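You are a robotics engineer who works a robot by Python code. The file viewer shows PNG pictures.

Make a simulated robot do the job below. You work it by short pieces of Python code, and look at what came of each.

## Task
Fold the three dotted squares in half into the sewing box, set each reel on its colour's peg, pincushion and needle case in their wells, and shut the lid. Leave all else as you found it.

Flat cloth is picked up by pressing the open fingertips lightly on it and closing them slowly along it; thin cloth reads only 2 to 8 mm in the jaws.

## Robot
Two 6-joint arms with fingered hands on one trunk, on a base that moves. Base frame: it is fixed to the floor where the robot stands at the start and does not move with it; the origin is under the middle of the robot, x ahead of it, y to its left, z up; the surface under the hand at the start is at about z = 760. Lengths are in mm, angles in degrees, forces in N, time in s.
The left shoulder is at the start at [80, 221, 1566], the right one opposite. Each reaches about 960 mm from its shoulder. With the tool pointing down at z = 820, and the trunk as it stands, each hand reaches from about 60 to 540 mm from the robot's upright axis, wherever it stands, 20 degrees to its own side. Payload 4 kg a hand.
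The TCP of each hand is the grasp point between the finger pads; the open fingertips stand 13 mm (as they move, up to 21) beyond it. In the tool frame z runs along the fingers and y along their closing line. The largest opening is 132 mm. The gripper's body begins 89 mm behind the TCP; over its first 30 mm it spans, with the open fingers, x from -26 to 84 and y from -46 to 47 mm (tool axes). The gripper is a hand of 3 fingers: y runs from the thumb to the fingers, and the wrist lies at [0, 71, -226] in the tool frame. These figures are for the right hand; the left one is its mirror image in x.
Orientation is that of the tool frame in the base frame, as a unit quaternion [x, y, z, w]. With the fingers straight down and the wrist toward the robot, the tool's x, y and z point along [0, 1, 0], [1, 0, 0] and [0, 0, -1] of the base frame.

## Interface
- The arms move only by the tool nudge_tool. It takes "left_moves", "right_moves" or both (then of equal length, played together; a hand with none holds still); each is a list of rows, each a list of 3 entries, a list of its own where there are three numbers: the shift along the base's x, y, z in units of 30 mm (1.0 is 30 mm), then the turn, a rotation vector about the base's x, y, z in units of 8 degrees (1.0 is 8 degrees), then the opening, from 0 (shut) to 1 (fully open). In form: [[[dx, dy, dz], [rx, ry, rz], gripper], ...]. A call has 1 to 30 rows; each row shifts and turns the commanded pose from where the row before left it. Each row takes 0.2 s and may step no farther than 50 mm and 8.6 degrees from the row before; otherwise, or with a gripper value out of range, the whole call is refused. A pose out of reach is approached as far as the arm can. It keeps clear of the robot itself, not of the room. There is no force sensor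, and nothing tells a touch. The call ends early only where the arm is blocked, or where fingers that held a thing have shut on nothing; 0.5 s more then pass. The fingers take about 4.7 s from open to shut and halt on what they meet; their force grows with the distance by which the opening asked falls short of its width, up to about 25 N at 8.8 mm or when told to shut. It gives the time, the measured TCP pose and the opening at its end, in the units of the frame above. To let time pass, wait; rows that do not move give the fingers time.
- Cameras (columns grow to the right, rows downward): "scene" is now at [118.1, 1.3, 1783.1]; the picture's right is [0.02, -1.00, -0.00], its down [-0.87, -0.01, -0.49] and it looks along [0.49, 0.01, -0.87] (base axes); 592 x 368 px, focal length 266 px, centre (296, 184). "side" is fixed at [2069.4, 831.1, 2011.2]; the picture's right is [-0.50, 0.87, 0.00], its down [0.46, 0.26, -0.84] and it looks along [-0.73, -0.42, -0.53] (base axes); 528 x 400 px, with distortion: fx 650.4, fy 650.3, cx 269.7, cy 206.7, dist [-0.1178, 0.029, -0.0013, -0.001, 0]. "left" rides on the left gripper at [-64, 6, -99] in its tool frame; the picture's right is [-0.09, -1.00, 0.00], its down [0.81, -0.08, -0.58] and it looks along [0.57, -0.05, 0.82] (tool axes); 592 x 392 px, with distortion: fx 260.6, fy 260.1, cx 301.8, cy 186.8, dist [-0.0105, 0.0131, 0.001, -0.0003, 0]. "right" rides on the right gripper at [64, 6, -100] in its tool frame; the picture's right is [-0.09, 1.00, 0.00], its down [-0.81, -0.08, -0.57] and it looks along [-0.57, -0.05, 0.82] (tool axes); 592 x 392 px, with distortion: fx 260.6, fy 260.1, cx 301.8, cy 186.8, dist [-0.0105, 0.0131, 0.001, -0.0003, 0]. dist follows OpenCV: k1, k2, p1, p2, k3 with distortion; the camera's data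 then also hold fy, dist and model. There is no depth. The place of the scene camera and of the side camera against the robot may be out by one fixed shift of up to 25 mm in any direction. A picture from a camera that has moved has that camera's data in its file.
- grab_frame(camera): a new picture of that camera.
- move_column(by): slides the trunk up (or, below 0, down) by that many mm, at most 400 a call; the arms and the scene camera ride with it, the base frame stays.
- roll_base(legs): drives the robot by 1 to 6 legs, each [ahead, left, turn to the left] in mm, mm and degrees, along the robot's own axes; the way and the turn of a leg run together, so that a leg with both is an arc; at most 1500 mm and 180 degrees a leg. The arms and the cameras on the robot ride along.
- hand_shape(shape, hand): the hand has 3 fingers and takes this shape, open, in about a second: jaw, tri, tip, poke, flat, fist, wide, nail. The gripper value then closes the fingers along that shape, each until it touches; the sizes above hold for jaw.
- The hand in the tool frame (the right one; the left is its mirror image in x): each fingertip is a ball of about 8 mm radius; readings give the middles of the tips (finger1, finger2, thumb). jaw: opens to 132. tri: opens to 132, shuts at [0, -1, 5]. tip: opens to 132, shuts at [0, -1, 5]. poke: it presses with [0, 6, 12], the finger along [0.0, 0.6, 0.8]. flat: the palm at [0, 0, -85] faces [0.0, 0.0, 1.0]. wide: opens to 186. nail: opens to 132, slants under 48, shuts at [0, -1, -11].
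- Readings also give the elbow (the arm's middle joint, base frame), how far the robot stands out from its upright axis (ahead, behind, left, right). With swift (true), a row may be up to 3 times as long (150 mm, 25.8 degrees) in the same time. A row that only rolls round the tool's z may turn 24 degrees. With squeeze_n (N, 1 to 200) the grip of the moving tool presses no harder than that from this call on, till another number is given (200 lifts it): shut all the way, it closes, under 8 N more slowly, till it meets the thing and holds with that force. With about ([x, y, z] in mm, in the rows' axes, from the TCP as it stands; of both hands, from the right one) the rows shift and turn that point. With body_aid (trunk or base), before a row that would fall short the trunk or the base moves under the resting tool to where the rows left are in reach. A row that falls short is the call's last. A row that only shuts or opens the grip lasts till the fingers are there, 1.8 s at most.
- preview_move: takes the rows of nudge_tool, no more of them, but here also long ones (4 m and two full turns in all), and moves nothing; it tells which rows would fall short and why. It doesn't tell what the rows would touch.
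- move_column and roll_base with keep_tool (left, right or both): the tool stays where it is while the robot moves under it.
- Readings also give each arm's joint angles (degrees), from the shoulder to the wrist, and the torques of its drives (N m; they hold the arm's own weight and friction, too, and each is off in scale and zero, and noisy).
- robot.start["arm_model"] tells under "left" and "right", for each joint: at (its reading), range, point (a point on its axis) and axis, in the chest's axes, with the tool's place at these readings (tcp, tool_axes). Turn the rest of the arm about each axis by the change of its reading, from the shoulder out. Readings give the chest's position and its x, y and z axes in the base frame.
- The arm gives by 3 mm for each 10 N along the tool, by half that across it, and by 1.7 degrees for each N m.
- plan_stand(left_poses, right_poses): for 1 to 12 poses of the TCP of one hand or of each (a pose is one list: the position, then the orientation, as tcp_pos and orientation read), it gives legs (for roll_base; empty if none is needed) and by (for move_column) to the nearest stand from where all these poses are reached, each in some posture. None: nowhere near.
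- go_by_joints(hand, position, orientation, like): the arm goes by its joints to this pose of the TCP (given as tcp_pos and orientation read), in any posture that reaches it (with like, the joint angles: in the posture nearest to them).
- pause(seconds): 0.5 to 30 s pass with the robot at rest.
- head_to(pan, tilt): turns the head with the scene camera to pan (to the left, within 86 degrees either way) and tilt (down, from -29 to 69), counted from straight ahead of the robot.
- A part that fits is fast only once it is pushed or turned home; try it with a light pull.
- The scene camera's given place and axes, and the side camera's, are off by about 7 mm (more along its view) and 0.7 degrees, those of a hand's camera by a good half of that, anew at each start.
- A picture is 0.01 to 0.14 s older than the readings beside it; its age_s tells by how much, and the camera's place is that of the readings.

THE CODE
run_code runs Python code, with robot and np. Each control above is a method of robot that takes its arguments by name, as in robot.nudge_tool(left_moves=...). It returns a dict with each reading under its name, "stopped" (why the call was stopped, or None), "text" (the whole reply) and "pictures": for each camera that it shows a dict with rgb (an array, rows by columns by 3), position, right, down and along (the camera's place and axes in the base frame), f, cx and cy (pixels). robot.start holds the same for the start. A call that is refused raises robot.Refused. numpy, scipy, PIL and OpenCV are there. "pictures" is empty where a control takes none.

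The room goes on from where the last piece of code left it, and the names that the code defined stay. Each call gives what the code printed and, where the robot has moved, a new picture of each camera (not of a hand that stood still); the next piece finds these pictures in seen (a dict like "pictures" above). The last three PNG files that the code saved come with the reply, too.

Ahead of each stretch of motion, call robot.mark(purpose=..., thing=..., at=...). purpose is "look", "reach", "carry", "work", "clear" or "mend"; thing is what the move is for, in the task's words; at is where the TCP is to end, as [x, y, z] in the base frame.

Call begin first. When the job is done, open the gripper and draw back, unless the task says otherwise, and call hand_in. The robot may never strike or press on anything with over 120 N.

Request:
begin()

```text
The code runs in /workdir/runs/start0.
clock: 0.0
left_tcp_pos: [605.7, 220.6, 1000.6]
left_orientation: [0.685, 0.685, 0.175, 0.175]
left_opening: 131.9
left_shape: jaw
left_fingertips: [[-11.8, 74.1, 5.1], [11.6, 74.8, 4.7], [-0.7, -75.4, 4.0]]
left_joint angles: [0.0, 14.8, 0.0, 85.0, 0.0, -111.1, 0.0]
left_joint torques: [-0.26, 13.2, 0.12, 7.57, -0.07, -0.04, -0.05]
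left_elbow: [212.0, 221.0, 1213.0]
right_tcp_pos: [642.0, -228.2, 999.6]
right_orientation: [0.706, 0.708, -0.001, 0.0]
right_opening: 131.9
right_shape: jaw
right_fingertips: [[12.0, 73.2, 4.9], [-12.0, 73.4, 4.4], [-0.6, -74.8, 3.8]]
right_joint angles: [0.6, 48.6, 0.0, 27.5, -0.6, -116.0, -0.8]
right_joint torques: [0.6, 18.23, 0.57, 6.08, -0.09, -0.46, -0.02]
right_elbow: [386.0, -224.0, 1347.0]
trunk travel left (down, up): [-819.0, 21.0]
robot x, y, heading: [-0.1, -4.6, 0.1]
stands out: [770.0, 290.0, 290.0, 290.0]
chest position: [5.2, 0.0, 1566.2]
chest axes: [[1.0, 0.0, -0.0033], [0.0, 1.0, 0.0], [0.0033, 0.0, 1.0]]
head pan, tilt: [1.0, 60.6]
at 0 s; pictures: scene, right, left, side
```

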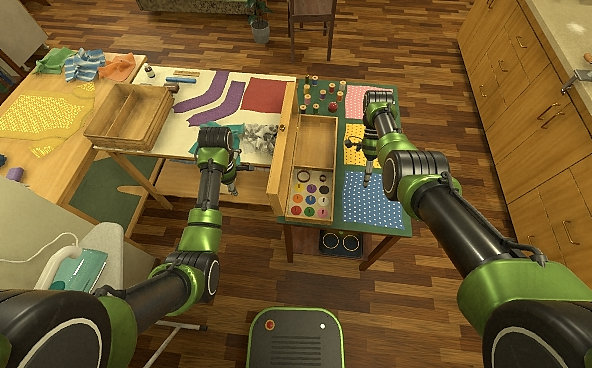

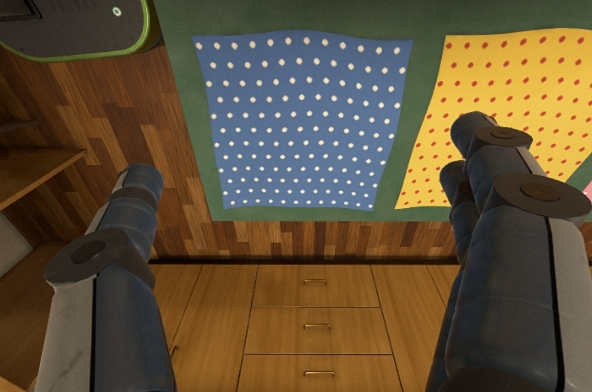

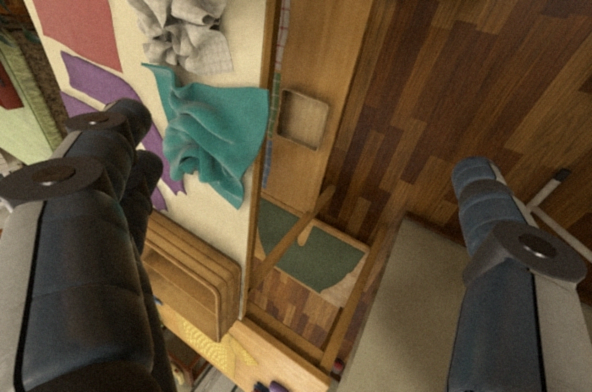

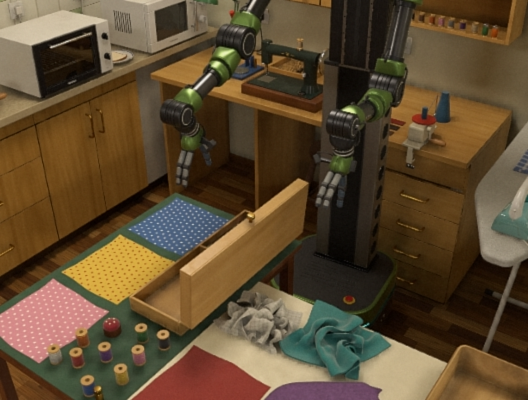

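```python
import numpy as np, cv2, json
from PIL import Image
S=robot.start
print(S.keys())
for k,v in S['pictures'].items():
    print(k,{a:(b if a!='rgb' else b.shape) for a,b in v.items()})
print(S['arm_model'])
def crop(img,x0,y0,x1,y1,s,name):
    im=Image.fromarray(img[y0:y1,x0:x1]).resize(((x1-x0)*s,(y1-y0)*s),Image.BICUBIC); im.save(name)
crop(S['pictures']['scene']['rgb'],255,60,425,250,6,'a.png')
crop(S['pictures']['side']['rgb'],0,170,330,400,4,'b.png')
```

```text
dict_keys(['stopped', 'text', 'clock', 'left_tcp_pos', 'left_orientation', 'left_opening', 'left_shape', 'left_fingertips', 'left_joint angles', 'left_joint torques', 'left_elbow', 'right_tcp_pos', 'right_orientation', 'right_opening', 'right_shape', 'right_fingertips', 'right_joint angles', 'right_joint torques', 'right_elbow', 'trunk travel left (down, up)', 'robot x, y, heading', 'stands out', 'chest position', 'chest axes', 'head pan, tilt', 'pictures', 'arm_model'])
scene {'position': array([1.1810e+02, 1.3000e+00, 1.7831e+03]), 'right': array([ 1.700e-02, -9.999e-01, -1.000e-04]), 'down': array([-0.8724, -0.0148, -0.4886]), 'along': array([ 0.4885,  0.0084, -0.8725]), 'f': 266.2, 'cx': 296.0, 'cy': 184.0, 'age_s': 0.034, 'rgb': (368, 592, 3)}
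right {'position': array([ 647.8, -163.9, 1099.6]), 'right': array([ 0.9959, -0.0906, -0.0018]), 'down': array([-0.0731, -0.8141,  0.576 ]), 'along': array([-0.0537, -0.5735, -0.8175]), 'f': 260.6, 'cx': 301.8, 'cy': 186.8, 'fy': 260.1, 'dist': array([-0.0105,  0.0131,  0.001 , -0.0003,  0.    ]), 'model': 'radial', 'age_s': 0.04, 'rgb': (392, 592, 3)}
left {'position': array([ 563.2,  157.4, 1090.7]), 'right': array([-0.8746, -0.0926, -0.4761]), 'down': array([-0.3414,  0.8146,  0.4689]), 'along': array([ 0.3444,  0.5725, -0.744 ]), 'f': 260.6, 'cx': 301.8, 'cy': 186.8, 'fy': 260.1, 'dist': array([-0.0105,  0.0131,  0.001 , -0.0003,  0.    ]), 'model': 'radial', 'age_s': 0.054, 'rgb': (392, 592, 3)}
side {'position': array([2069.4,  831.1, 2011.2]), 'right': array([-0.4952,  0.8688,  0.    ]), 'down': array([ 0.4648,  0.2649, -0.8449]), 'along': array([-0.734 , -0.4184, -0.5349]), 'f': 650.4, 'cx': 269.7, 'cy': 206.7, 'fy': 650.3, 'dist': array([-0.1178,  0.029 , -0.0013, -0.001 ,  0.    ]), 'model': 'radial', 'age_s': 0.03, 'rgb': (400, 528, 3)}
{'left': {'at': [-0.02, 14.8, 0.0, 85.04, 0.01, -111.09, 0.02], 'range': [[-107.0, 107.0], [-66.0, 124.0], [0.0, 0.0], [2.0, 147.0], [-164.0, 164.0], [-115.0, 115.0], [-172.0, 172.0]], 'point': [[74.5, 220.9, 104.0], [74.8, 220.9, 0.4], [103.9, 220.9, -108.3], [208.5, 220.8, -352.0], [322.8, 220.8, -370.4], [551.9, 220.7, -329.9], [538.4, 220.7, -398.6]], 'axis': [[-0.0033, 0.0, 1.0], [-0.0003, -1.0, 0.0], [0.0, 0.0, 0.0], [-0.0003, -1.0, 0.0], [-0.9847, 0.0003, -0.174], [-0.0003, -1.0, 0.0002], [0.1919, 0.0002, 0.9814]], 'slides': [False, False, False, False, False, False, False], 'tcp': [599.1, 220.7, -561.6], 'tool_axes': [[0.0, 1.0, -0.0002], [0.8752, 0.0001, 0.4838], [0.4838, -0.0002, -0.8752]]}, 'right': {'at': [0.63, 48.59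, 0.0, 27.46, -0.59, -115.96, -0.8], 'range': [[-107.0, 107.0], [-66.0, 124.0], [0.0, 0.0], [2.0, 147.0], [-164.0, 164.0], [-115.0, 115.0], [-172.0, 172.0]], 'point': [[74.5, -220.8, 104.0], [74.8, -220.8, 0.4], [159.5, -221.7, -73.7], [381.9, -224.2, -218.2], [479.2, -225.3, -281.0], [705.0, -227.8, -336.4], [660.3, -227.9, -390.2]], 'axis': [[0.0033, 0.0, -1.0], [-0.0111, -0.9999, 0.0], [0.0, 0.0, 0.0], [-0.0111, -0.9999, 0.0], [0.9712, -0.0108, -0.2379], [-0.0086, -0.9999, 0.01], [-0.6392, -0.0022, -0.7691]], 'slides': [False, False, False, False, False, False, False], 'tcp': [635.4, -228.2, -562.3], 'tool_axes': [[-0.0022, 1.0, -0.001], [1.0, 0.0022, 0.0047], [0.0047, -0.001, -1.0]]}}
at 0 s; pictures: a.png, b.png
```

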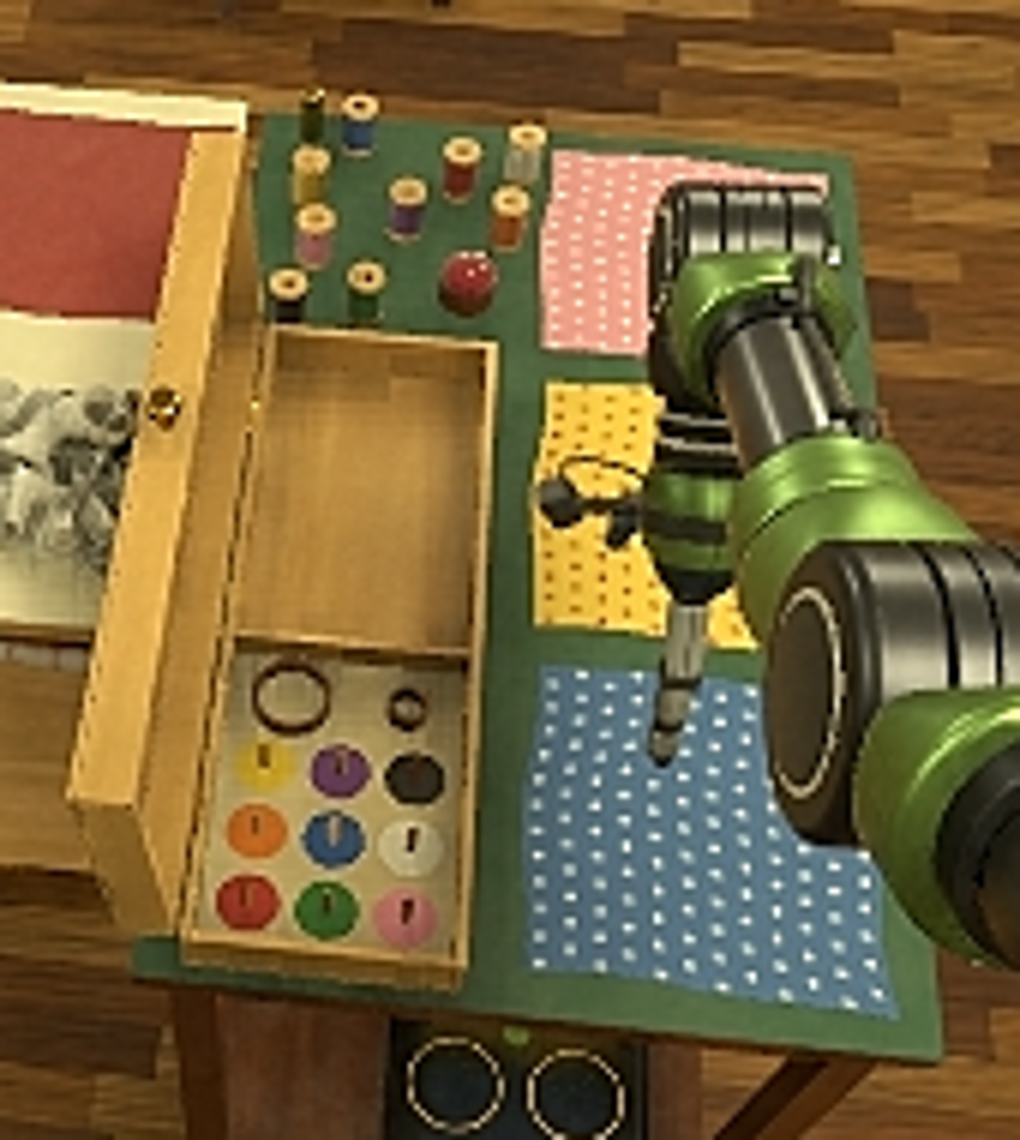

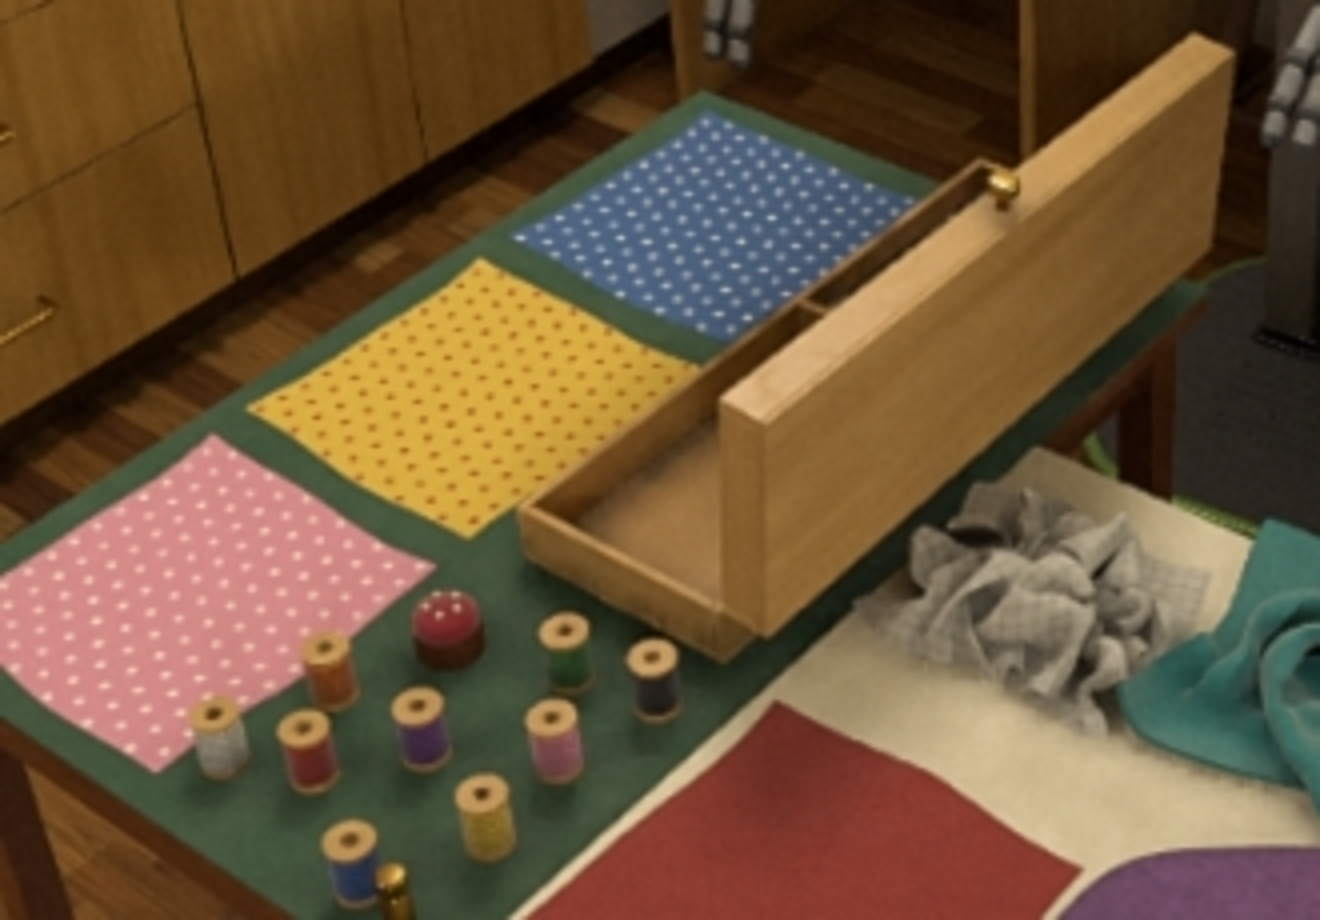

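```python
from scipy.spatial.transform import Rotation as Rot
def ray(P,u,v):
    fy=P.get('fy',P['f'])
    if 'dist' in P:
        K=np.array([[P['f'],0,P['cx']],[0,fy,P['cy']],[0,0,1]])
        x,y=cv2.undistortPoints(np.array([[[u,v]]],float),K,np.array(P['dist']))[0,0]
    else:
        x,y=(u-P['cx'])/P['f'],(v-P['cy'])/fy
    d=x*np.array(P['right'])+y*np.array(P['down'])+np.array(P['along'])
    return np.array(P['position'],float),d/np.linalg.norm(d)
def onz(P,u,v,z):
    o,d=ray(P,u,v); return o+d*(z-o[2])/d[2]
def proj(P,X):
    X=np.atleast_2d(np.array(X,float))-P['position']
    c=np.stack([X@P['right'],X@P['down'],X@P['along']],1)
    fy=P.get('fy',P['f'])
    K=np.array([[P['f'],0,P['cx']],[0,fy,P['cy']],[0,0,1]])
    return cv2.projectPoints(c,np.zeros(3),np.zeros(3),K,np.array(P.get('dist',np.zeros(5))))[0][:,0]
def tri(obs):
    A=np.zeros((3,3));b=np.zeros(3);R=[]
    for P,u,v in obs:
        o,d=ray(P,u,v);M=np.eye(3)-np.outer(d,d);A+=M;b+=M@o;R.append((o,M))
    X=np.linalg.solve(A,b)
    return X,[round(float(np.linalg.norm(M@(X-o))),1) for o,M in R]
np.set_printoptions(precision=1,suppress=True,linewidth=160)
P0=S['pictures']
sc=lambda a,b:(P0['scene'],255+(a+.5)/6-.5,60+(b+.5)/6-.5)
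sd=lambda a,b:(P0['side'],0+(a+.5)/4-.5,170+(b+.5)/4-.5)
pts={'blue':((359,104),(349,838)),'yellow':((311,160),(482,793)),'pink':((315,216),(552,718)),'black':((288,283),(652,657)),'green':((366,275),(565,630)),
'purple':((407,190),(418,706)),'red':((461,151),(304,728)),'white':((526,137),(214,712)),'orange':((510,200),(325,647)),'knob':((164,406),(1003,185)),
'needle':((314,98),(392,877)),'pin':((468,275),(446,615)),'boxFR':((497,343),(520,511)),'boxNR':((467,965),(983,160)),
'pinkNL':((541,349),(436,567)),'pinkFL':((553,151),(156,772)),'yelFL':((547,381),(470,538)),'blueNR':((899,1019),(708,109)),'tabNR':((941,1060),(703,91)),'lidF1':((193,132),(722,396)),'lidF2':((243,134),(765,421)),'lidN1':((68,797),(1233,55)),'lidN2':((133,803),(1197,34))}
for k,(a,b) in pts.items():
    print(k,*tri([sc(*a),sd(*b)]))
R=P0['right']
for uv in [(193,36),(413,40),(374,211),(224,209),(445,35),(395,209),(211,221)]:
    print(uv,onz(R,*uv,760),onz(R,*uv,750))
crop(R['rgb'],150,0,592,260,3,'a.png')
```

```text
blue [1335.9  -88.5  812.9] [12.8, 12.8]
yellow [1263.1  -44.7  811.2] [12.2, 12.2]
pink [1190.7  -47.7  813.5] [11.8, 11.8]
black [1112.1  -25.8  813.2] [12.8, 12.8]
green [1122.1  -91.   814.1] [12.9, 12.9]
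purple [1226.6 -128.7  812.5] [13.1, 13.1]
red [1279.3 -178.8  811.1] [13.8, 13.8]
white [1299.6 -238.4  811.2] [14.7, 14.7]
orange [1217.1 -218.3  812.5] [14.0, 14.0]
knob [ 787.5   53.3 1028.1] [12.9, 12.9]
needle [1344.7  -47.2  810.8] [11.8, 11.8]
pin [1140.7 -180.3  799.1] [14.5, 14.5]
boxFR [1045.  -194.8  816.8] [12.1, 12.1]
boxNR [ 501.8 -143.   827.6] [12.5, 12.5]
pinkNL [1084.7 -243.2  771.1] [15.0, 15.0]
pinkFL [1332.3 -271.4  768. ] [13.8, 13.8]
yelFL [1047.9 -244.5  771.1] [13.7, 13.7]
blueNR [ 491.1 -438.6  777.5] [17.3, 17.3]
tabNR [ 464.7 -463.2  774.7] [18.2, 18.2]
lidF1 [1064.4   32.9 1014.8] [27.7, 27.7]
lidF2 [1056.4   23.7 1000.2] [2.8, 2.8]
lidN1 [ 521.8   95.9 1011.8] [11.5, 11.5]
lidN2 [ 515.9   60.7 1016.9] [10.7, 10.7]
(193, 36) [ 521.6 -182.1  760. ] [ 517.9 -182.7  750. ]
(413, 40) [ 770.7 -208.7  760. ] [ 774.3 -210.   750. ]
(374, 211) [ 743.6 -463.5  760. ] [ 746.4 -472.3  750. ]
(224, 209) [ 489.7 -436.3  760. ] [ 485.1 -444.3  750. ]
(445, 35) [ 805.9 -206.9  760. ] [ 810.5 -208.2  750. ]
(395, 209) [ 778.8 -462.2  760. ] [ 782.7 -471.   750. ]
(211, 221) [ 459.7 -461.2  760. ] [ 454.2 -470.   750. ]
at 0 s; pictures: a.png
```

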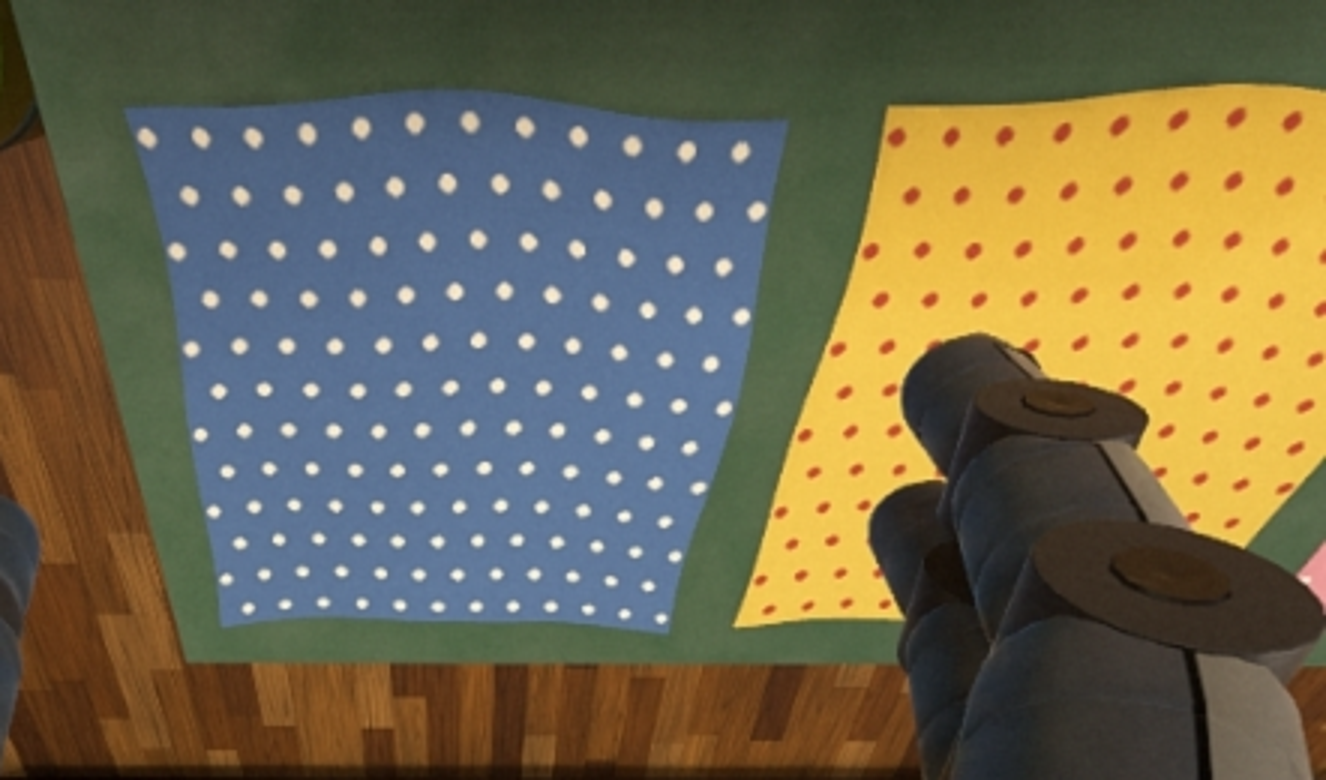

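```python
C=P0['scene']
crop(C['rgb'],230,0,592,368,3,'a.png')
crop(P0['side']['rgb'],0,0,528,400,2,'b.png')
for uv in [(457,40),(480,110),(500,170),(515,215),(290,262),(363,270),(296,308),(250,330),(342,330),(320,255),(362,258),(262,42),(292,60),(330,60)]:
    print(uv,onz(C,*uv,0))
for uv in [(262,266),(380,264),(450,262)]:
    print('R',uv,onz(R,*uv,0))
for uv in [(412,237),(277,223),(397,86),(298,79)]:
    print('tab',uv,onz(C,*uv,760))
```

```text
(457, 40) [ 2963.7 -1723.4     0. ]
(480, 110) [ 1915.8 -1641.1     0. ]
(500, 170) [ 1270.7 -1592.7     0. ]
(515, 215) [  887.2 -1564.      0. ]
(290, 262) [526.3  48.    0. ]
(363, 270) [ 483.1 -428.     0. ]
(296, 308) [251.2   3.7   0. ]
(250, 330) [129.2 271.9   0. ]
(342, 330) [ 138.4 -268.4    0. ]
(320, 255) [ 575.7 -151.1    0. ]
(362, 258) [ 560.5 -429.5    0. ]
(262, 42) [2891.6  421.     0. ]
(292, 60) [2591.7   85.1   -0. ]
(330, 60) [2598.3 -309.5    0. ]
R (262, 266) [  257.1 -1547.4     0. ]
R (380, 264) [ 1028.2 -1595.7     0. ]
R (450, 262) [ 1478.8 -1615.5     0. ]
tab (412, 237) [ 458.  -452.6  760. ]
tab (277, 223) [507.7  85.4 760. ]
tab (397, 86) [1323.6 -538.6  760. ]
tab (298, 79) [1371.4   11.4  760. ]
at 0 s; pictures: a.png, b.png
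```

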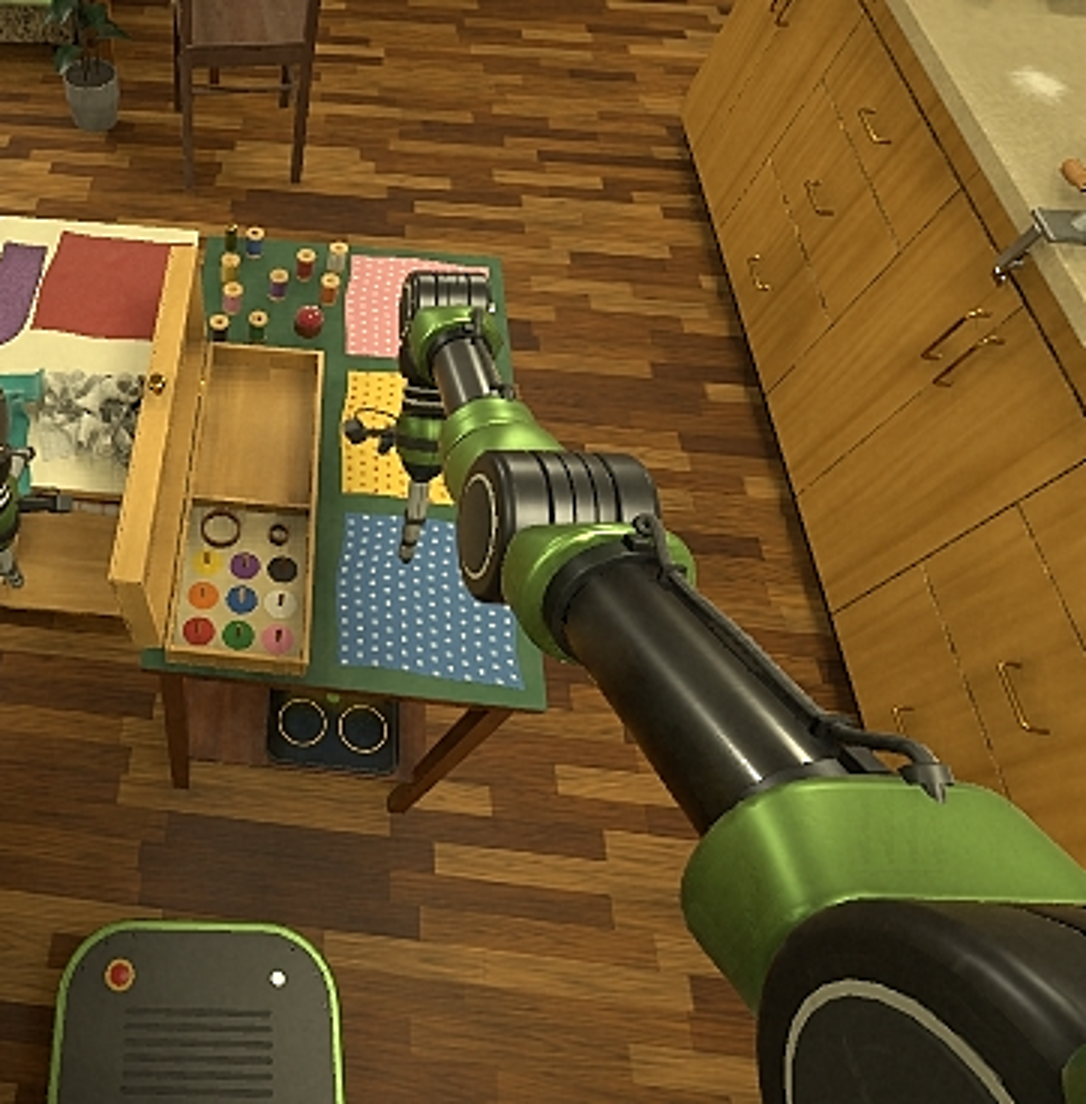

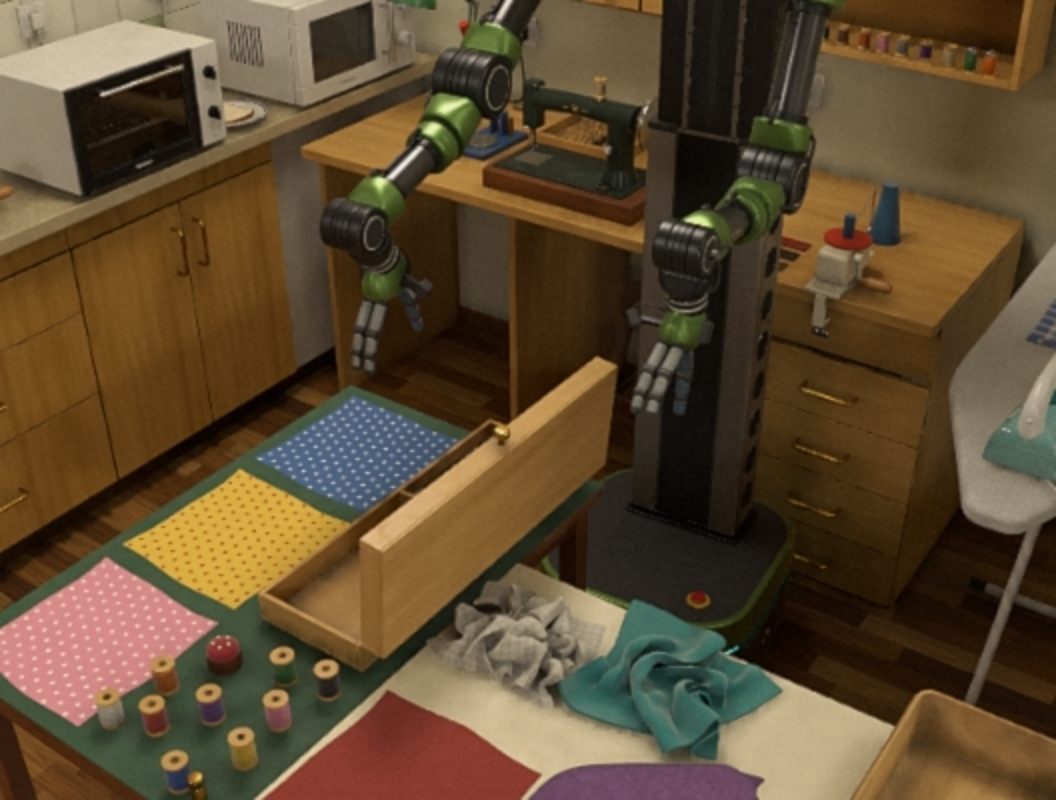

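```python
from scipy.optimize import least_squares
AM=S['arm_model']
JI=[0,1,3,4,5,6]
def fk_chest(h,q):
    m=AM[h]; Rm=np.eye(3); t=np.zeros(3); pts=[]
    for j in range(7):
        p=np.array(m['point'][j]); pts.append(Rm@p+t)
        a=np.array(m['axis'][j])
        if j==2: continue
        Rj=Rot.from_rotvec(a/np.linalg.norm(a)*np.radians(q[j]-m['at'][j])).as_matrix()
        t=Rm@(p-Rj@p)+t; Rm=Rm@Rj
    return Rm@np.array(m['tcp'])+t, Rm@np.array(m['tool_axes']).T, np.array(pts)
def ik_chest(h,p,Rt,q0,lim=True,margin=2):
    m=AM[h]; lo=np.array([m['range'][j][0] for j in JI])+margin; hi=np.array([m['range'][j][1] for j in JI])-margin
    def f(x):
        q=np.zeros(7); q[JI]=x
        pp,RR,_=fk_chest(h,q)
        return np.r_[pp-p,300*Rot.from_matrix(RR@Rt.T).as_rotvec()]
    x0=np.array(q0,float)[JI]
    r=least_squares(f,np.clip(x0,lo+.1,hi-.1),bounds=(lo,hi),max_nfev=60) if lim else least_squares(f,x0,max_nfev=60)
    q=np.zeros(7); q[JI]=r.x
    return q,np.linalg.norm(r.fun)
def tool(yaw=0,tilt=0,roll=0):
    # robot-relative: yaw about vertical from default, then fingers tipped forward by tilt, toward left by roll
    R0=np.array([[0,1,0],[1,0,0],[0,0,-1]],float).T
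    return Rot.from_euler('x',roll,degrees=True).as_matrix()@Rot.from_euler('y',-tilt,degrees=True).as_matrix()@Rot.from_euler('z',yaw,degrees=True).as_matrix()@R0
for h in ['left','right']:
    print(fk_chest(h,S[h+'_joint angles'])[0]+S['chest position'],S[h+'_tcp_pos'])
for zs in [1450,1350,1250]:
  for name,yaw,q0 in [('def',0,[0,40,0,40,0,-100,0]),('rev+',180,[0,40,0,40,0,-40,170]),('rev-',180,[0,40,0,40,0,-40,-170])]:
    for (x,y,z,t) in [(460,-95,770,0),(460,175,770,0),(460,-365,770,0),(780,-95,910,20),(670,-95,800,20)]:
        q,e=ik_chest('right',np.array([x,y,z-zs]),tool(yaw,t),q0,lim=False)
        print(zs,name,(x,y,z,t),q,round(e,1),'elbow',fk_chest('right',q)[2][3]+[0,0,zs])
D=P0['side']
for uv in [(445,302),(257,208),(172,192),(486,350),(148,183),(58,238),(0,275)]:
    print('side floor',uv,onz(D,*uv,0))
print(onz(D,151,77,760),onz(D,468,166,760))
```

```text
[ 604.1  220.9 1004.3] [605.7, 220.6, 1000.6]
[ 640.8 -228.  1004.2] [642.0, -228.2, 999.6]
1450 def (460, -95, 770, 0) [ -15.5   16.8    0.    61.1   11.1 -116.7   17. ] 0.0 elbow [ 215.6 -182.1 1102.9]
1450 def (460, 175, 770, 0) [-41.2  46.7   0.   12.1  25.1 -88.1  33.6] 28.4 elbow [ 300.6  -24.  1221.5]
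1450 def (460, -365, 770, 0) [  17.6   17.8    0.    59.7  -12.5 -115.8  -19.1] 0.0 elbow [ 219.8 -266.4 1105.5]
1450 def (780, -95, 910, 20) [-10.3  60.1   0.   12.1   3.5 -87.9   9.5] 39.1 elbow [ 413.8 -159.4 1297.4]
1450 def (670, -95, 800, 20) [-12.2  49.2   0.   12.1   4.2 -80.6  10.8] 5.4 elbow [ 377.3 -155.7 1235.1]
1450 rev+ (460, -95, 770, 0) [-21.9  -5.4   0.   88.5 -19.1 -47.  210.4] 0.0 elbow [  78.3 -219.9 1073.4]
1450 rev+ (460, 175, 770, 0) [-51.7  23.6   0.   51.  -38.3 -54.1 249.1] 0.0 elbow [ 190.6  -75.8 1122.3]
1450 rev+ (460, -365, 770, 0) [ 24.8  -4.3   0.   87.3  21.2 -47.9 145.9] 0.0 elbow [  85.  -224.9 1073.6]
1450 rev+ (780, -95, 910, 20) [-12.7  32.9   0.   53.3 -23.  -29.  206.8] 0.0 elbow [ 305.7 -169.2 1156.9]
1450 rev+ (670, -95, 800, 20) [-15.6  16.5   0.   60.2 -37.9 -22.2 223.8] 0.0 elbow [ 213.9 -182.3 1102.1]
1450 rev- (460, -95, 770, 0) [ -21.9   -5.4    0.    88.5  -19.1  -47.  -149.6] 0.0 elbow [  78.3 -219.9 1073.4]
1450 rev- (460, 175, 770, 0) [ -51.7   23.6    0.    51.   -38.3  -54.1 -110.9] 0.0 elbow [ 190.6  -75.8 1122.3]
1450 rev- (460, -365, 770, 0) [  24.8   -4.3    0.    87.3   21.2  -47.9 -214.1] 0.0 elbow [  85.  -224.9 1073.6]
1450 rev- (780, -95, 910, 20) [ -12.7   32.9    0.    53.3  -23.   -29.  -153.2] 0.0 elbow [ 305.7 -169.2 1156.9]
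1450 rev- (670, -95, 800, 20) [ -15.6   16.5    0.    60.2  -37.9  -22.2 -136.2] 0.0 elbow [ 213.9 -182.3 1102.1]
1350 def (460, -95, 770, 0) [ -15.5   14.     0.    82.    13.9 -134.3   21.8] 0.0 elbow [ 199.1 -186.7  996.1]
1350 def (460, 175, 770, 0) [ -41.    40.5    0.    39.7   26.9 -110.4   43.7] 0.0 elbow [ 281.1  -42.  1090.5]
1350 def (460, -365, 770, 0) [  17.6   14.9    0.    80.9  -15.6 -133.5  -24.5] 0.0 elbow [ 202.7 -261.   998.1]
1350 def (780, -95, 910, 20) [-10.3  67.8   0.   12.1   3.6 -98.5  10.2] 11.0 elbow [ 430.9 -156.3 1244.8]
1350 def (670, -95, 800, 20) [ -12.2   36.8    0.    53.1    4.4 -109.6   12.9] 0.0 elbow [ 324.9 -167.1 1073.5]
1350 rev+ (460, -95, 770, 0) [-21.9  -6.7   0.  106.5 -15.5 -63.  204.3] 0.0 elbow [  70.7 -223.   973.5]
1350 rev+ (460, 175, 770, 0) [-51.6  19.5   0.   74.3 -32.3 -69.8 236.5] 0.0 elbow [ 175.9  -94.6 1009.9]
1350 rev+ (460, -365, 770, 0) [ 24.7  -5.5   0.  105.4  17.4 -63.8 152.7] 0.0 elbow [  77.5 -221.4  973.4]
1350 rev+ (780, -95, 910, 20) [-12.6  32.4   0.   70.9 -15.5 -45.2 197.5] 0.0 elbow [ 303.3 -169.8 1055. ]
1350 rev+ (670, -95, 800, 20) [-15.6  13.4   0.   81.6 -22.1 -38.2 205.7] 0.0 elbow [ 195.1 -187.6  994.7]
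1350 rev- (460, -95, 770, 0) [ -21.9   -6.7    0.   106.5  -15.5  -63.  -155.7] 0.0 elbow [  70.7 -223.   973.5]
1350 rev- (460, 175, 770, 0) [ -51.6   19.5    0.    74.3  -32.3  -69.8 -123.5] 0.0 elbow [ 175.9  -94.6 1009.9]
1350 rev- (460, -365, 770, 0) [  24.7   -5.5    0.   105.4   17.4  -63.8 -207.3] 0.0 elbow [  77.5 -221.4  973.4]
1350 rev- (780, -95, 910, 20) [ -12.6   32.4    0.    70.9  -15.5  -45.2 -162.5] 0.0 elbow [ 303.3 -169.8 1055. ]
1350 rev- (670, -95, 800, 20) [ -15.6   13.4    0.    81.6  -22.1  -38.2 -154.3] 0.0 elbow [ 195.1 -187.6  994.7]
1250 def (460, -95, 770, 0) [ -15.5   16.2    0.    95.9   19.9 -149.7   29.3] 0.0 elbow [ 211.8 -183.3  901.2]
1250 def (460, 175, 770, 0) [ -41.    37.7    0.    61.4   32.1 -127.    54.3] 0.0 elbow [271.5 -50.5 977.6]
1250 def (460, -365, 770, 0) [  17.6   16.9    0.    94.8  -22.  -148.7  -32.7] 0.0 elbow [ 214.7 -264.8  903.1]
1250 def (780, -95, 910, 20) [ -10.3   67.7    0.    28.8    3.9 -116.3   11.4] 0.0 elbow [ 430.7 -156.3 1144.2]
1250 def (670, -95, 800, 20) [ -12.2   37.4    0.    68.7    5.1 -125.8   14.5] 0.0 elbow [ 328.  -166.4  976.5]
1250 rev+ (460, -95, 770, 0) [-21.8  -3.4   0.  120.3 -14.  -79.5 199.7] 0.0 elbow [  90.7 -215.   873.8]
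1250 rev+ (460, 175, 770, 0) [-51.6  21.1   0.   88.7 -30.3 -83.5 227.9] 0.0 elbow [181.8 -87.3 914.5]
1250 rev+ (460, -365, 770, 0) [ 24.7  -2.3   0.  119.1  15.8 -80.1 157.7] 0.0 elbow [  96.9 -230.4  874.2]
1250 rev+ (780, -95, 910, 20) [-12.6  36.6   0.   80.9 -12.7 -58.9 193.1] 0.0 elbow [ 323.7 -165.3  972.8]
1250 rev+ (670, -95, 800, 20) [-15.6  15.3   0.   95.9 -16.8 -53.4 198.2] 0.0 elbow [ 206.3 -184.5  899. ]
1250 rev- (460, -95, 770, 0) [ -21.8   -3.4    0.   120.3  -14.   -79.5 -160.3] 0.0 elbow [  90.7 -215.   873.8]
1250 rev- (460, 175, 770, 0) [ -51.6   21.1    0.    88.7  -30.3  -83.5 -132.1] 0.0 elbow [181.8 -87.3 914.5]
1250 rev- (460, -365, 770, 0) [  24.7   -2.3    0.   119.1   15.8  -80.1 -202.3] 0.0 elbow [  96.9 -230.4  874.2]
1250 rev- (780, -95, 910, 20) [ -12.6   36.6    0.    80.9  -12.7  -58.9 -166.9] 0.0 elbow [ 323.7 -165.3  972.8]
1250 rev- (670, -95, 800, 20) [ -15.6   15.3    0.    95.9  -16.8  -53.4 -161.8] 0.0 elbow [ 206.3 -184.5  899. ]
side floor (445, 302) [-367.6  398.7    0. ]
side floor (257, 208) [-642.  -798.7    0. ]
side floor (172, 192) [ -543.  -1333.8     0. ]
side floor (486, 350) [-142.7  654.1    0. ]
side floor (148, 183) [ -556.1 -1528.1     0. ]
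side floor (58, 238) [  156. -1583.    -0.]
side floor (0, 275) [  544.6 -1604.2     0. ]
[ -453.6 -1332.1   760. ] [-311.5  397.2  760. ]
at 0 s; pictures: none, as the robot has not moved
```

```python
print(tri([(C,570,232),(R,317,326)]),tri([(C,531,240),(R,315,281)]))
print(tri([(C,570,232),(R,319,373)]),tri([(C,531,240),(R,317,326)]))
for z in (800,850,900,950):
    print(z,onz(C,592,140,z),onz(C,526,0,z),onz(C,563,91,z),onz(D,0,120,z),onz(D,150,62,z))
crop(C['rgb'],460,0,592,200,5,'a.png')
```

```text
(array([  600.4, -1401.6,   472.8]), [7.2, 7.2]) (array([  609.9, -1352.2,   274.2]), [3.8, 3.8])
(array([  565.4, -1186.5,   709. ]), [56.6, 56.6]) (array([  568.7, -1125.6,   578.8]), [57.1, 57.1])
800 [  927.1 -1365.6   800. ] [ 2151.3 -1552.4   800. ] [ 1253.1 -1384.4   800. ] [  375.3 -1539.6   800. ] [ -548.5 -1410.5   800. ]
850 [  885.9 -1296.1   850. ] [ 2047.9 -1473.4   850. ] [ 1195.3 -1313.9   850. ] [  445.3 -1441.7   850. ] [ -440.5 -1317.9   850. ]
900 [  844.8 -1226.6   900. ] [ 1944.5 -1394.4   900. ] [ 1137.6 -1243.4   900. ] [  515.2 -1343.9   900. ] [ -332.4 -1225.4   900. ]
950 [  803.6 -1157.    950. ] [ 1841.1 -1315.3   950. ] [ 1079.9 -1173.    950. ] [  585.1 -1246.    950. ] [ -224.3 -1132.9   950. ]
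at 0 s; pictures: a.png
```

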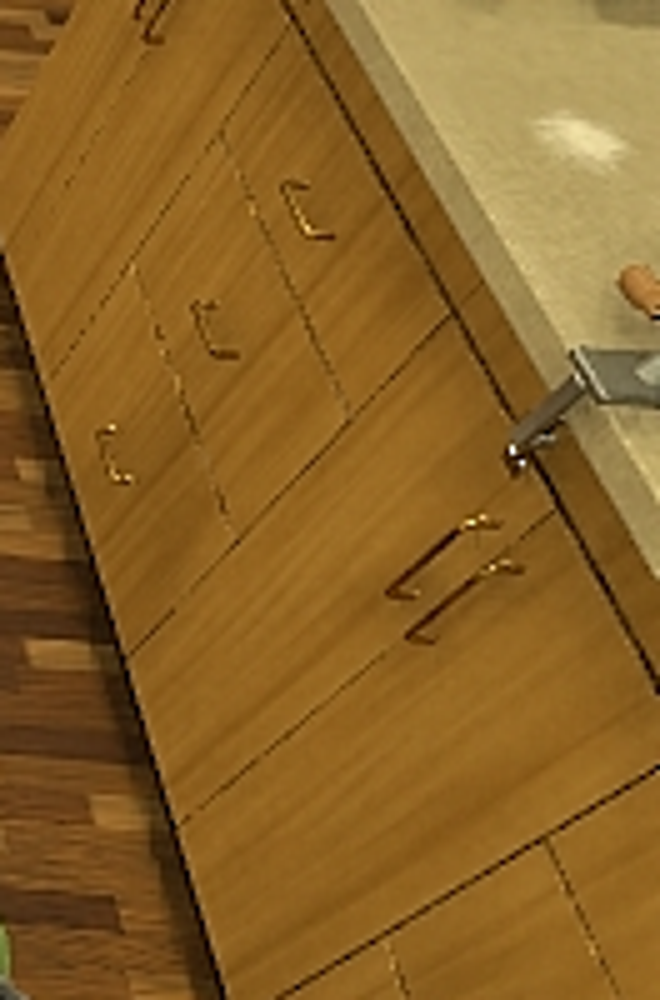

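```python
from scipy.spatial.transform import Slerp
ST=dict(S)
def upd(r):
    for k,v in r.items():
        if k not in('pictures',): ST[k]=v
    return r
def pose(h): return np.array(ST[h+'_tcp_pos'],float),Rot.from_quat(ST[h+'_orientation']).as_matrix()
def Rz(a): return Rot.from_euler('z',a,degrees=True).as_matrix()
CMD={}; GR={'left':1.0,'right':1.0}
def sync(hs=('left','right')):
    for h in hs: CMD[h]=pose(h)
sync()
def path(h,wps,ns):
    # wps: list of (pos,R,grip); ns rows per segment -> list of absolute poses
    p,Rr=CMD[h]; g=GR[h]; out=[]
    for (p1,R1,g1),n in zip(wps,ns):
        p1=np.array(p1,float); R1=Rr if R1 is None else R1; g1=g if g1 is None else g1
        rv=Rot.from_matrix(R1@Rr.T).as_rotvec()
        for i in range(1,n+1):
            s=i/n
            out.append((p+(p1-p)*s,Rot.from_rotvec(rv*s).as_matrix()@Rr,g+(g1-g)*s))
        p,Rr,g=p1,R1,g1
    return out
def rows(h,ab):
    p,Rr=CMD[h]; out=[]
    for p1,R1,g in ab:
        out.append([((p1-p)/30).tolist(),(np.degrees(Rot.from_matrix(R1@Rr.T).as_rotvec())/8).tolist(),float(np.clip(g,0,1))]); p,Rr=p1,R1
    return out
def report(hs=('left','right')):
    for h in hs:
        p,Rr=pose(h)
        print(h,'tcp',p,'err',p-CMD[h][0],'rot',np.degrees(Rot.from_matrix(Rr@CMD[h][1].T).as_rotvec()),'open',ST[h+'_opening'],'q',np.array(ST[h+'_joint angles']))
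def play(A,preview=False,quiet=False,**kw):
    args={h+'_moves':rows(h,ab) for h,ab in A.items()}
    if preview:
        r=robot.preview_move(**args); print(r['text']); return r
    r=upd(robot.nudge_tool(**args,**kw))
    for h,ab in A.items(): CMD[h]=(ab[-1][0],ab[-1][1]); GR[h]=ab[-1][2]
    if r['stopped']: print('STOPPED',r['stopped'])
    if not quiet: report(list(A))
    return r
def track(h,ab,chest=None,head=None,q=None,show=3):
    chest=np.array(ST['chest position']) if chest is None else chest
    head=ST['robot x, y, heading'][2] if head is None else head
    q=np.array(ST[h+'_joint angles']) if q is None else q
    for i,(p,Rr,g) in enumerate(ab):
        q,e=ik_chest(h,Rz(-head)@(p-chest),Rz(-head)@Rr,q)
        if show and(i%show==0 or i==len(ab)-1 or e>1): print(h,i,q,round(e,1),'elb',Rz(head)@fk_chest(h,q)[2][3]+chest)
    return q
A={'left':path('left',[([470,265,1105],tool(-120),0.45)],[16]),'right':path('right',[([470,-275,1105],tool(120),0.45)],[16])}
for h in A: track(h,A[h])
r=play(A,preview=True)
```

```text
left 0 [  -0.1   14.6    0.    85.9   -3.6 -112.9   -8.2] 0.0 elb [ 212.2  221.1 1213.8]
left 1 [   0.1   13.6    0.    87.6   -7.4 -113.   -16.7] 6.8 elb [ 206.   221.3 1211.5]
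left 2 [   0.2   12.6    0.    89.5  -11.1 -113.   -25.4] 11.9 elb [ 199.9  221.5 1209.4]
left 3 [   0.2   11.7    0.    91.5  -14.9 -113.   -34.1] 14.9 elb [ 194.3  221.6 1207.6]
left 4 [   0.2   10.9    0.    93.7  -18.6 -113.   -42.8] 15.6 elb [ 189.2  221.5 1206. ]
left 5 [  -0.    10.2    0.    95.9  -22.1 -113.   -51.4] 14.2 elb [ 184.8  221.2 1204.7]
left 6 [  -0.3    9.6    0.    98.2  -25.5 -113.   -60. ] 10.9 elb [ 181.   220.7 1203.6]
left 7 [  -0.7    9.1    0.   100.5  -28.5 -113.   -68.4] 5.9 elb [ 177.9  220.  1202.7]
left 9 [  -1.5    7.6    0.   105.1  -33.3 -111.   -84.5] 0.0 elb [ 168.4  218.9 1200.3]
left 12 [  -2.3    4.2    0.   112.2  -36.4 -104.5 -107.3] 0.0 elb [ 146.3  218.4 1195.6]
left 15 [  -2.9    0.2    0.   119.7  -35.2  -97.5 -129.1] 0.0 elb [ 120.2  219.1 1191.9]
right 0 [   0.2   51.9    0.    20.1   -5.4 -113.    -8. ] 10.8 elb [ 399.6 -221.  1366. ]
right 1 [  -0.4   52.1    0.    19.6  -10.2 -113.   -15.2] 22.3 elb [ 400.5 -217.9 1367.5]
right 2 [  -1.    51.7    0.    20.4  -14.9 -113.   -22.5] 34.2 elb [ 399.  -214.9 1365.1]
right 3 [  -1.4   50.2    0.    23.2  -19.5 -113.   -30.2] 46.3 elb [ 393.4 -212.4 1356.7]
right 4 [  -1.6   45.6    0.    31.5  -24.4 -113.   -39.4] 57.8 elb [ 375.7 -211.8 1332.4]
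right 5 [  -1.1   30.     0.    59.9  -30.4 -113.   -53.5] 61.7 elb [ 301.5 -216.2 1261.3]
right 6 [  -1.3   23.2    0.    73.   -34.6 -113.   -63.6] 55.1 elb [ 264.2 -216.1 1237.5]
right 7 [  -1.9   19.4    0.    81.2  -37.9 -113.   -72.4] 44.3 elb [ 241.8 -215.2 1226. ]
right 8 [  -2.5   16.6    0.    87.7  -40.4 -113.   -80.5] 31.1 elb [ 225.2 -214.2 1218.6]
right 9 [  -3.1   14.5    0.    93.2  -42.2 -113.   -88.2] 16.4 elb [ 211.8 -213.3 1213.4]
right 12 [  -3.3    7.5    0.   107.5  -42.  -106.5 -109.7] 0.0 elb [ 167.8 -215.5 1199.9]
right 15 [  -1.     0.     0.   119.9  -34.5  -96.7 -130.3] 0.0 elb [ 119.9 -219.9 1191.7]
left hand would fall short: row 3, 4 (row 3: joint 5 at its end (1 is at the shoulder); short by 6.0 mm and 3.0 degrees; another posture of the arm reaches the last pose; with body_aid the robot looks for a place from which the rows are in reach)
right hand would fall short: row 1, 2, 3, 4, 5, 6, 7, 8, 9, 10, 11, 12, 13, 14, 15, 16 (row 1: joint 5 at its end (1 is at the shoulder); short by 13.0 mm and 7.0 degrees; another posture of the arm reaches the last pose; with body_aid the robot looks for a place from which the rows are in reach)
left fingertips at the last pose, as now bent (base frame): [[421.0, 207.0, 1100.0], [442.0, 195.0, 1100.0], [506.0, 330.0, 1101.0]]
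right fingertips at the last pose, as now bent (base frame): [[419.0, -216.0, 1102.0], [440.0, -204.0, 1102.0], [504.0, -340.0, 1103.0]]
at 0 s; pictures: scene, side
```

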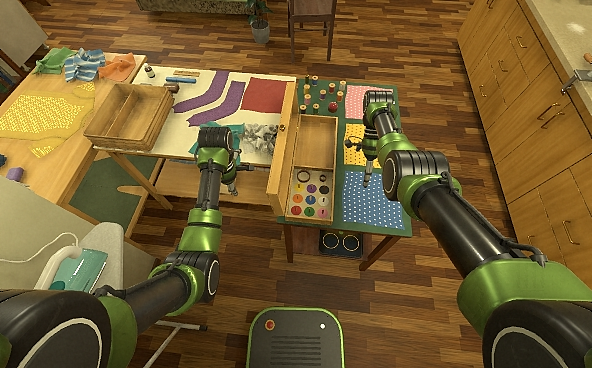

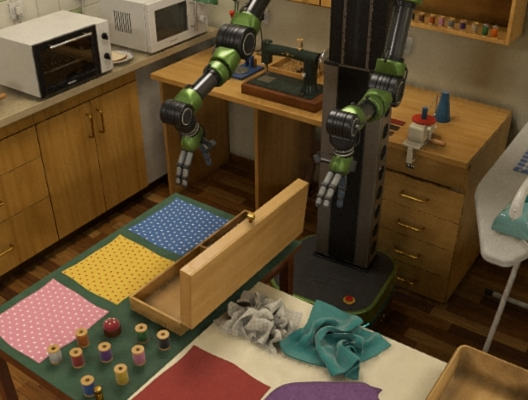

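```python
def fk(h,q):
    chest=np.array(ST['chest position']); head=ST['robot x, y, heading'][2]
    p,Rr,pts=fk_chest(h,q); return Rz(head)@p+chest,Rz(head)@Rr,pts@Rz(head).T+chest
def ik(h,p,Rr,q0):
    chest=np.array(ST['chest position']); head=ST['robot x, y, heading'][2]
    return ik_chest(h,Rz(-head)@(np.array(p)-chest),Rz(-head)@Rr,q0)
def jpath(h,p1,R1,g1,n,qs):
    q0=np.array(ST[h+'_joint angles']); q1,e=ik(h,p1,R1,qs); print(h,q1,e)
    a,Ra,_=fk(h,q0); d=CMD[h][0]-a; rv=Rot.from_matrix(CMD[h][1]@Ra.T).as_rotvec(); out=[]
    for i in range(1,n+1):
        s=i/n; p,Rr,_=fk(h,q0+(q1-q0)*s)
        out.append((p+d*(1-s),Rot.from_rotvec(rv*(1-s)).as_matrix()@Rr,GR[h]+(g1-GR[h])*s))
    return out
A={'left':jpath('left',[470,265,1105],tool(-120),0.45,18,[0,0,0,120,-35,-97,-129]),'right':jpath('right',[470,-275,1105],tool(120),0.45,18,[0,0,0,120,-35,-97,-129])}
for h in A:
    print(np.array([a[0] for a in A[h]])[::3], max(np.linalg.norm(r[1]) for r in rows(h,A[h])))
r=play(A,preview=True)
```

```text
left [  -2.9    0.2    0.   119.7  -35.2  -97.5 -129.1] 2.6847535611646064e-13
right [  -1.     0.     0.   119.9  -34.5  -96.7 -130.3] 3.361840859686691e-13
[[ 607.   215.9 1007.2]
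 [ 601.9  203.5 1026.3]
 [ 584.7  196.9 1043.1]
 [ 558.5  199.9 1057.5]
 [ 526.8  214.8 1071.7]
 [ 492.8  241.6 1089.3]] 0.8905391702559389
[[ 649.3 -223.7  995.8]
 [ 656.8 -211.7  994.4]
 [ 643.  -205.2 1003.7]
 [ 610.8 -208.3 1020.5]
 [ 564.9 -223.3 1044. ]
 [ 510.  -250.8 1076.5]] 0.9389404551242249
every row is in reach
left fingertips at the last pose, as now bent (base frame): [[422.0, 207.0, 1101.0], [442.0, 195.0, 1101.0], [506.0, 330.0, 1102.0]]
right fingertips at the last pose, as now bent (base frame): [[420.0, -217.0, 1102.0], [441.0, -205.0, 1102.0], [505.0, -340.0, 1103.0]]
at 0 s; pictures: scene, side
```

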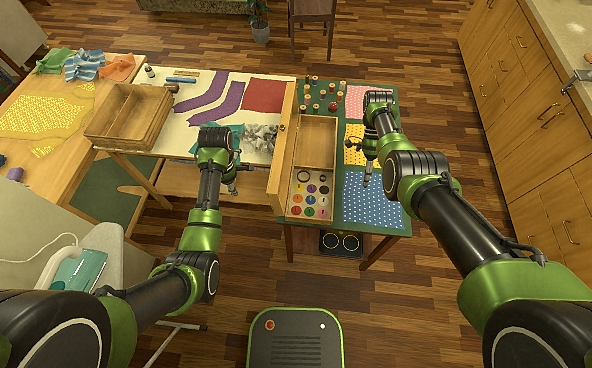

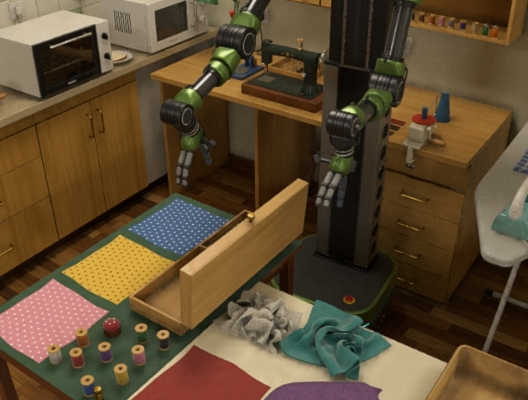

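```python
robot.mark(purpose='reach',thing='blue dotted square',at=[631,-323,780])
r=play(A)
print(ST['left_fingertips'],ST['right_fingertips'])
r=upd(robot.roll_base(legs=[[80,-412,-5.8],[0,-314,45]]))
print(r['text'])
sync()
```

```text
left tcp [ 468.4  265.4 1105.7] err [-1.6  0.4  0.7] rot [0.1 0.1 0.2] open 59.8 q [  -2.8    0.     0.   120.5  -35.5  -97.8 -129.2]
right tcp [ 466.8 -274.8 1106.4] err [-3.2  0.2  1.4] rot [-0.1  0.1 -0.2] open 59.2 q [  -1.3   -0.3    0.   120.9  -34.8  -97.2 -130.4]
[[-12.2, 38.2, 5.6], [12.0, 37.8, 4.7], [-0.1, -38.8, 3.2]] [[12.0, 37.6, 4.5], [-12.8, 37.2, 4.9], [0.3, -38.8, 3.6]]
clock: 9.4
left_tcp_pos: [339.1, -193.5, 1106.3]
left_orientation: [0.996, 0.091, -0.002, -0.002]
left_opening: 59.8
left_shape: jaw
left_fingertips: [[-12.2, 38.2, 5.6], [12.0, 37.8, 4.7], [-0.1, -38.8, 3.2]]
left_joint angles: [-2.8, -0.1, 0.0, 120.6, -35.4, -97.8, -129.2]
left_joint torques: [0.27, 8.09, 0.15, 7.59, -0.43, 0.36, -0.11]
left_elbow: [99.0, -454.0, 1191.0]
right_tcp_pos: [686.7, -606.4, 1105.6]
right_orientation: [-0.574, 0.819, 0.0, -0.001]
right_opening: 59.2
right_shape: jaw
right_fingertips: [[12.0, 37.6, 4.5], [-12.8, 37.2, 4.9], [0.3, -38.8, 3.6]]
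right_joint angles: [-1.4, -0.2, 0.0, 120.9, -34.9, -97.3, -130.4]
right_joint torques: [0.02, 6.14, 0.59, 7.59, -0.45, -0.01, 0.01]
right_elbow: [382.0, -789.0, 1191.0]
trunk travel left (down, up): [-819.0, 21.0]
robot x, y, heading: [149.2, -693.4, 40.2]
stands out: [520.0, 290.0, 330.0, 350.0]
chest position: [156.1, -697.9, 1566.2]
chest axes: [[0.7636, 0.6457, -0.002], [-0.6457, 0.7636, 0.0028], [0.0034, -0.0008, 1.0]]
head pan, tilt: [1.0, 60.6]
at 9 s; pictures: scene, right, left, side
```

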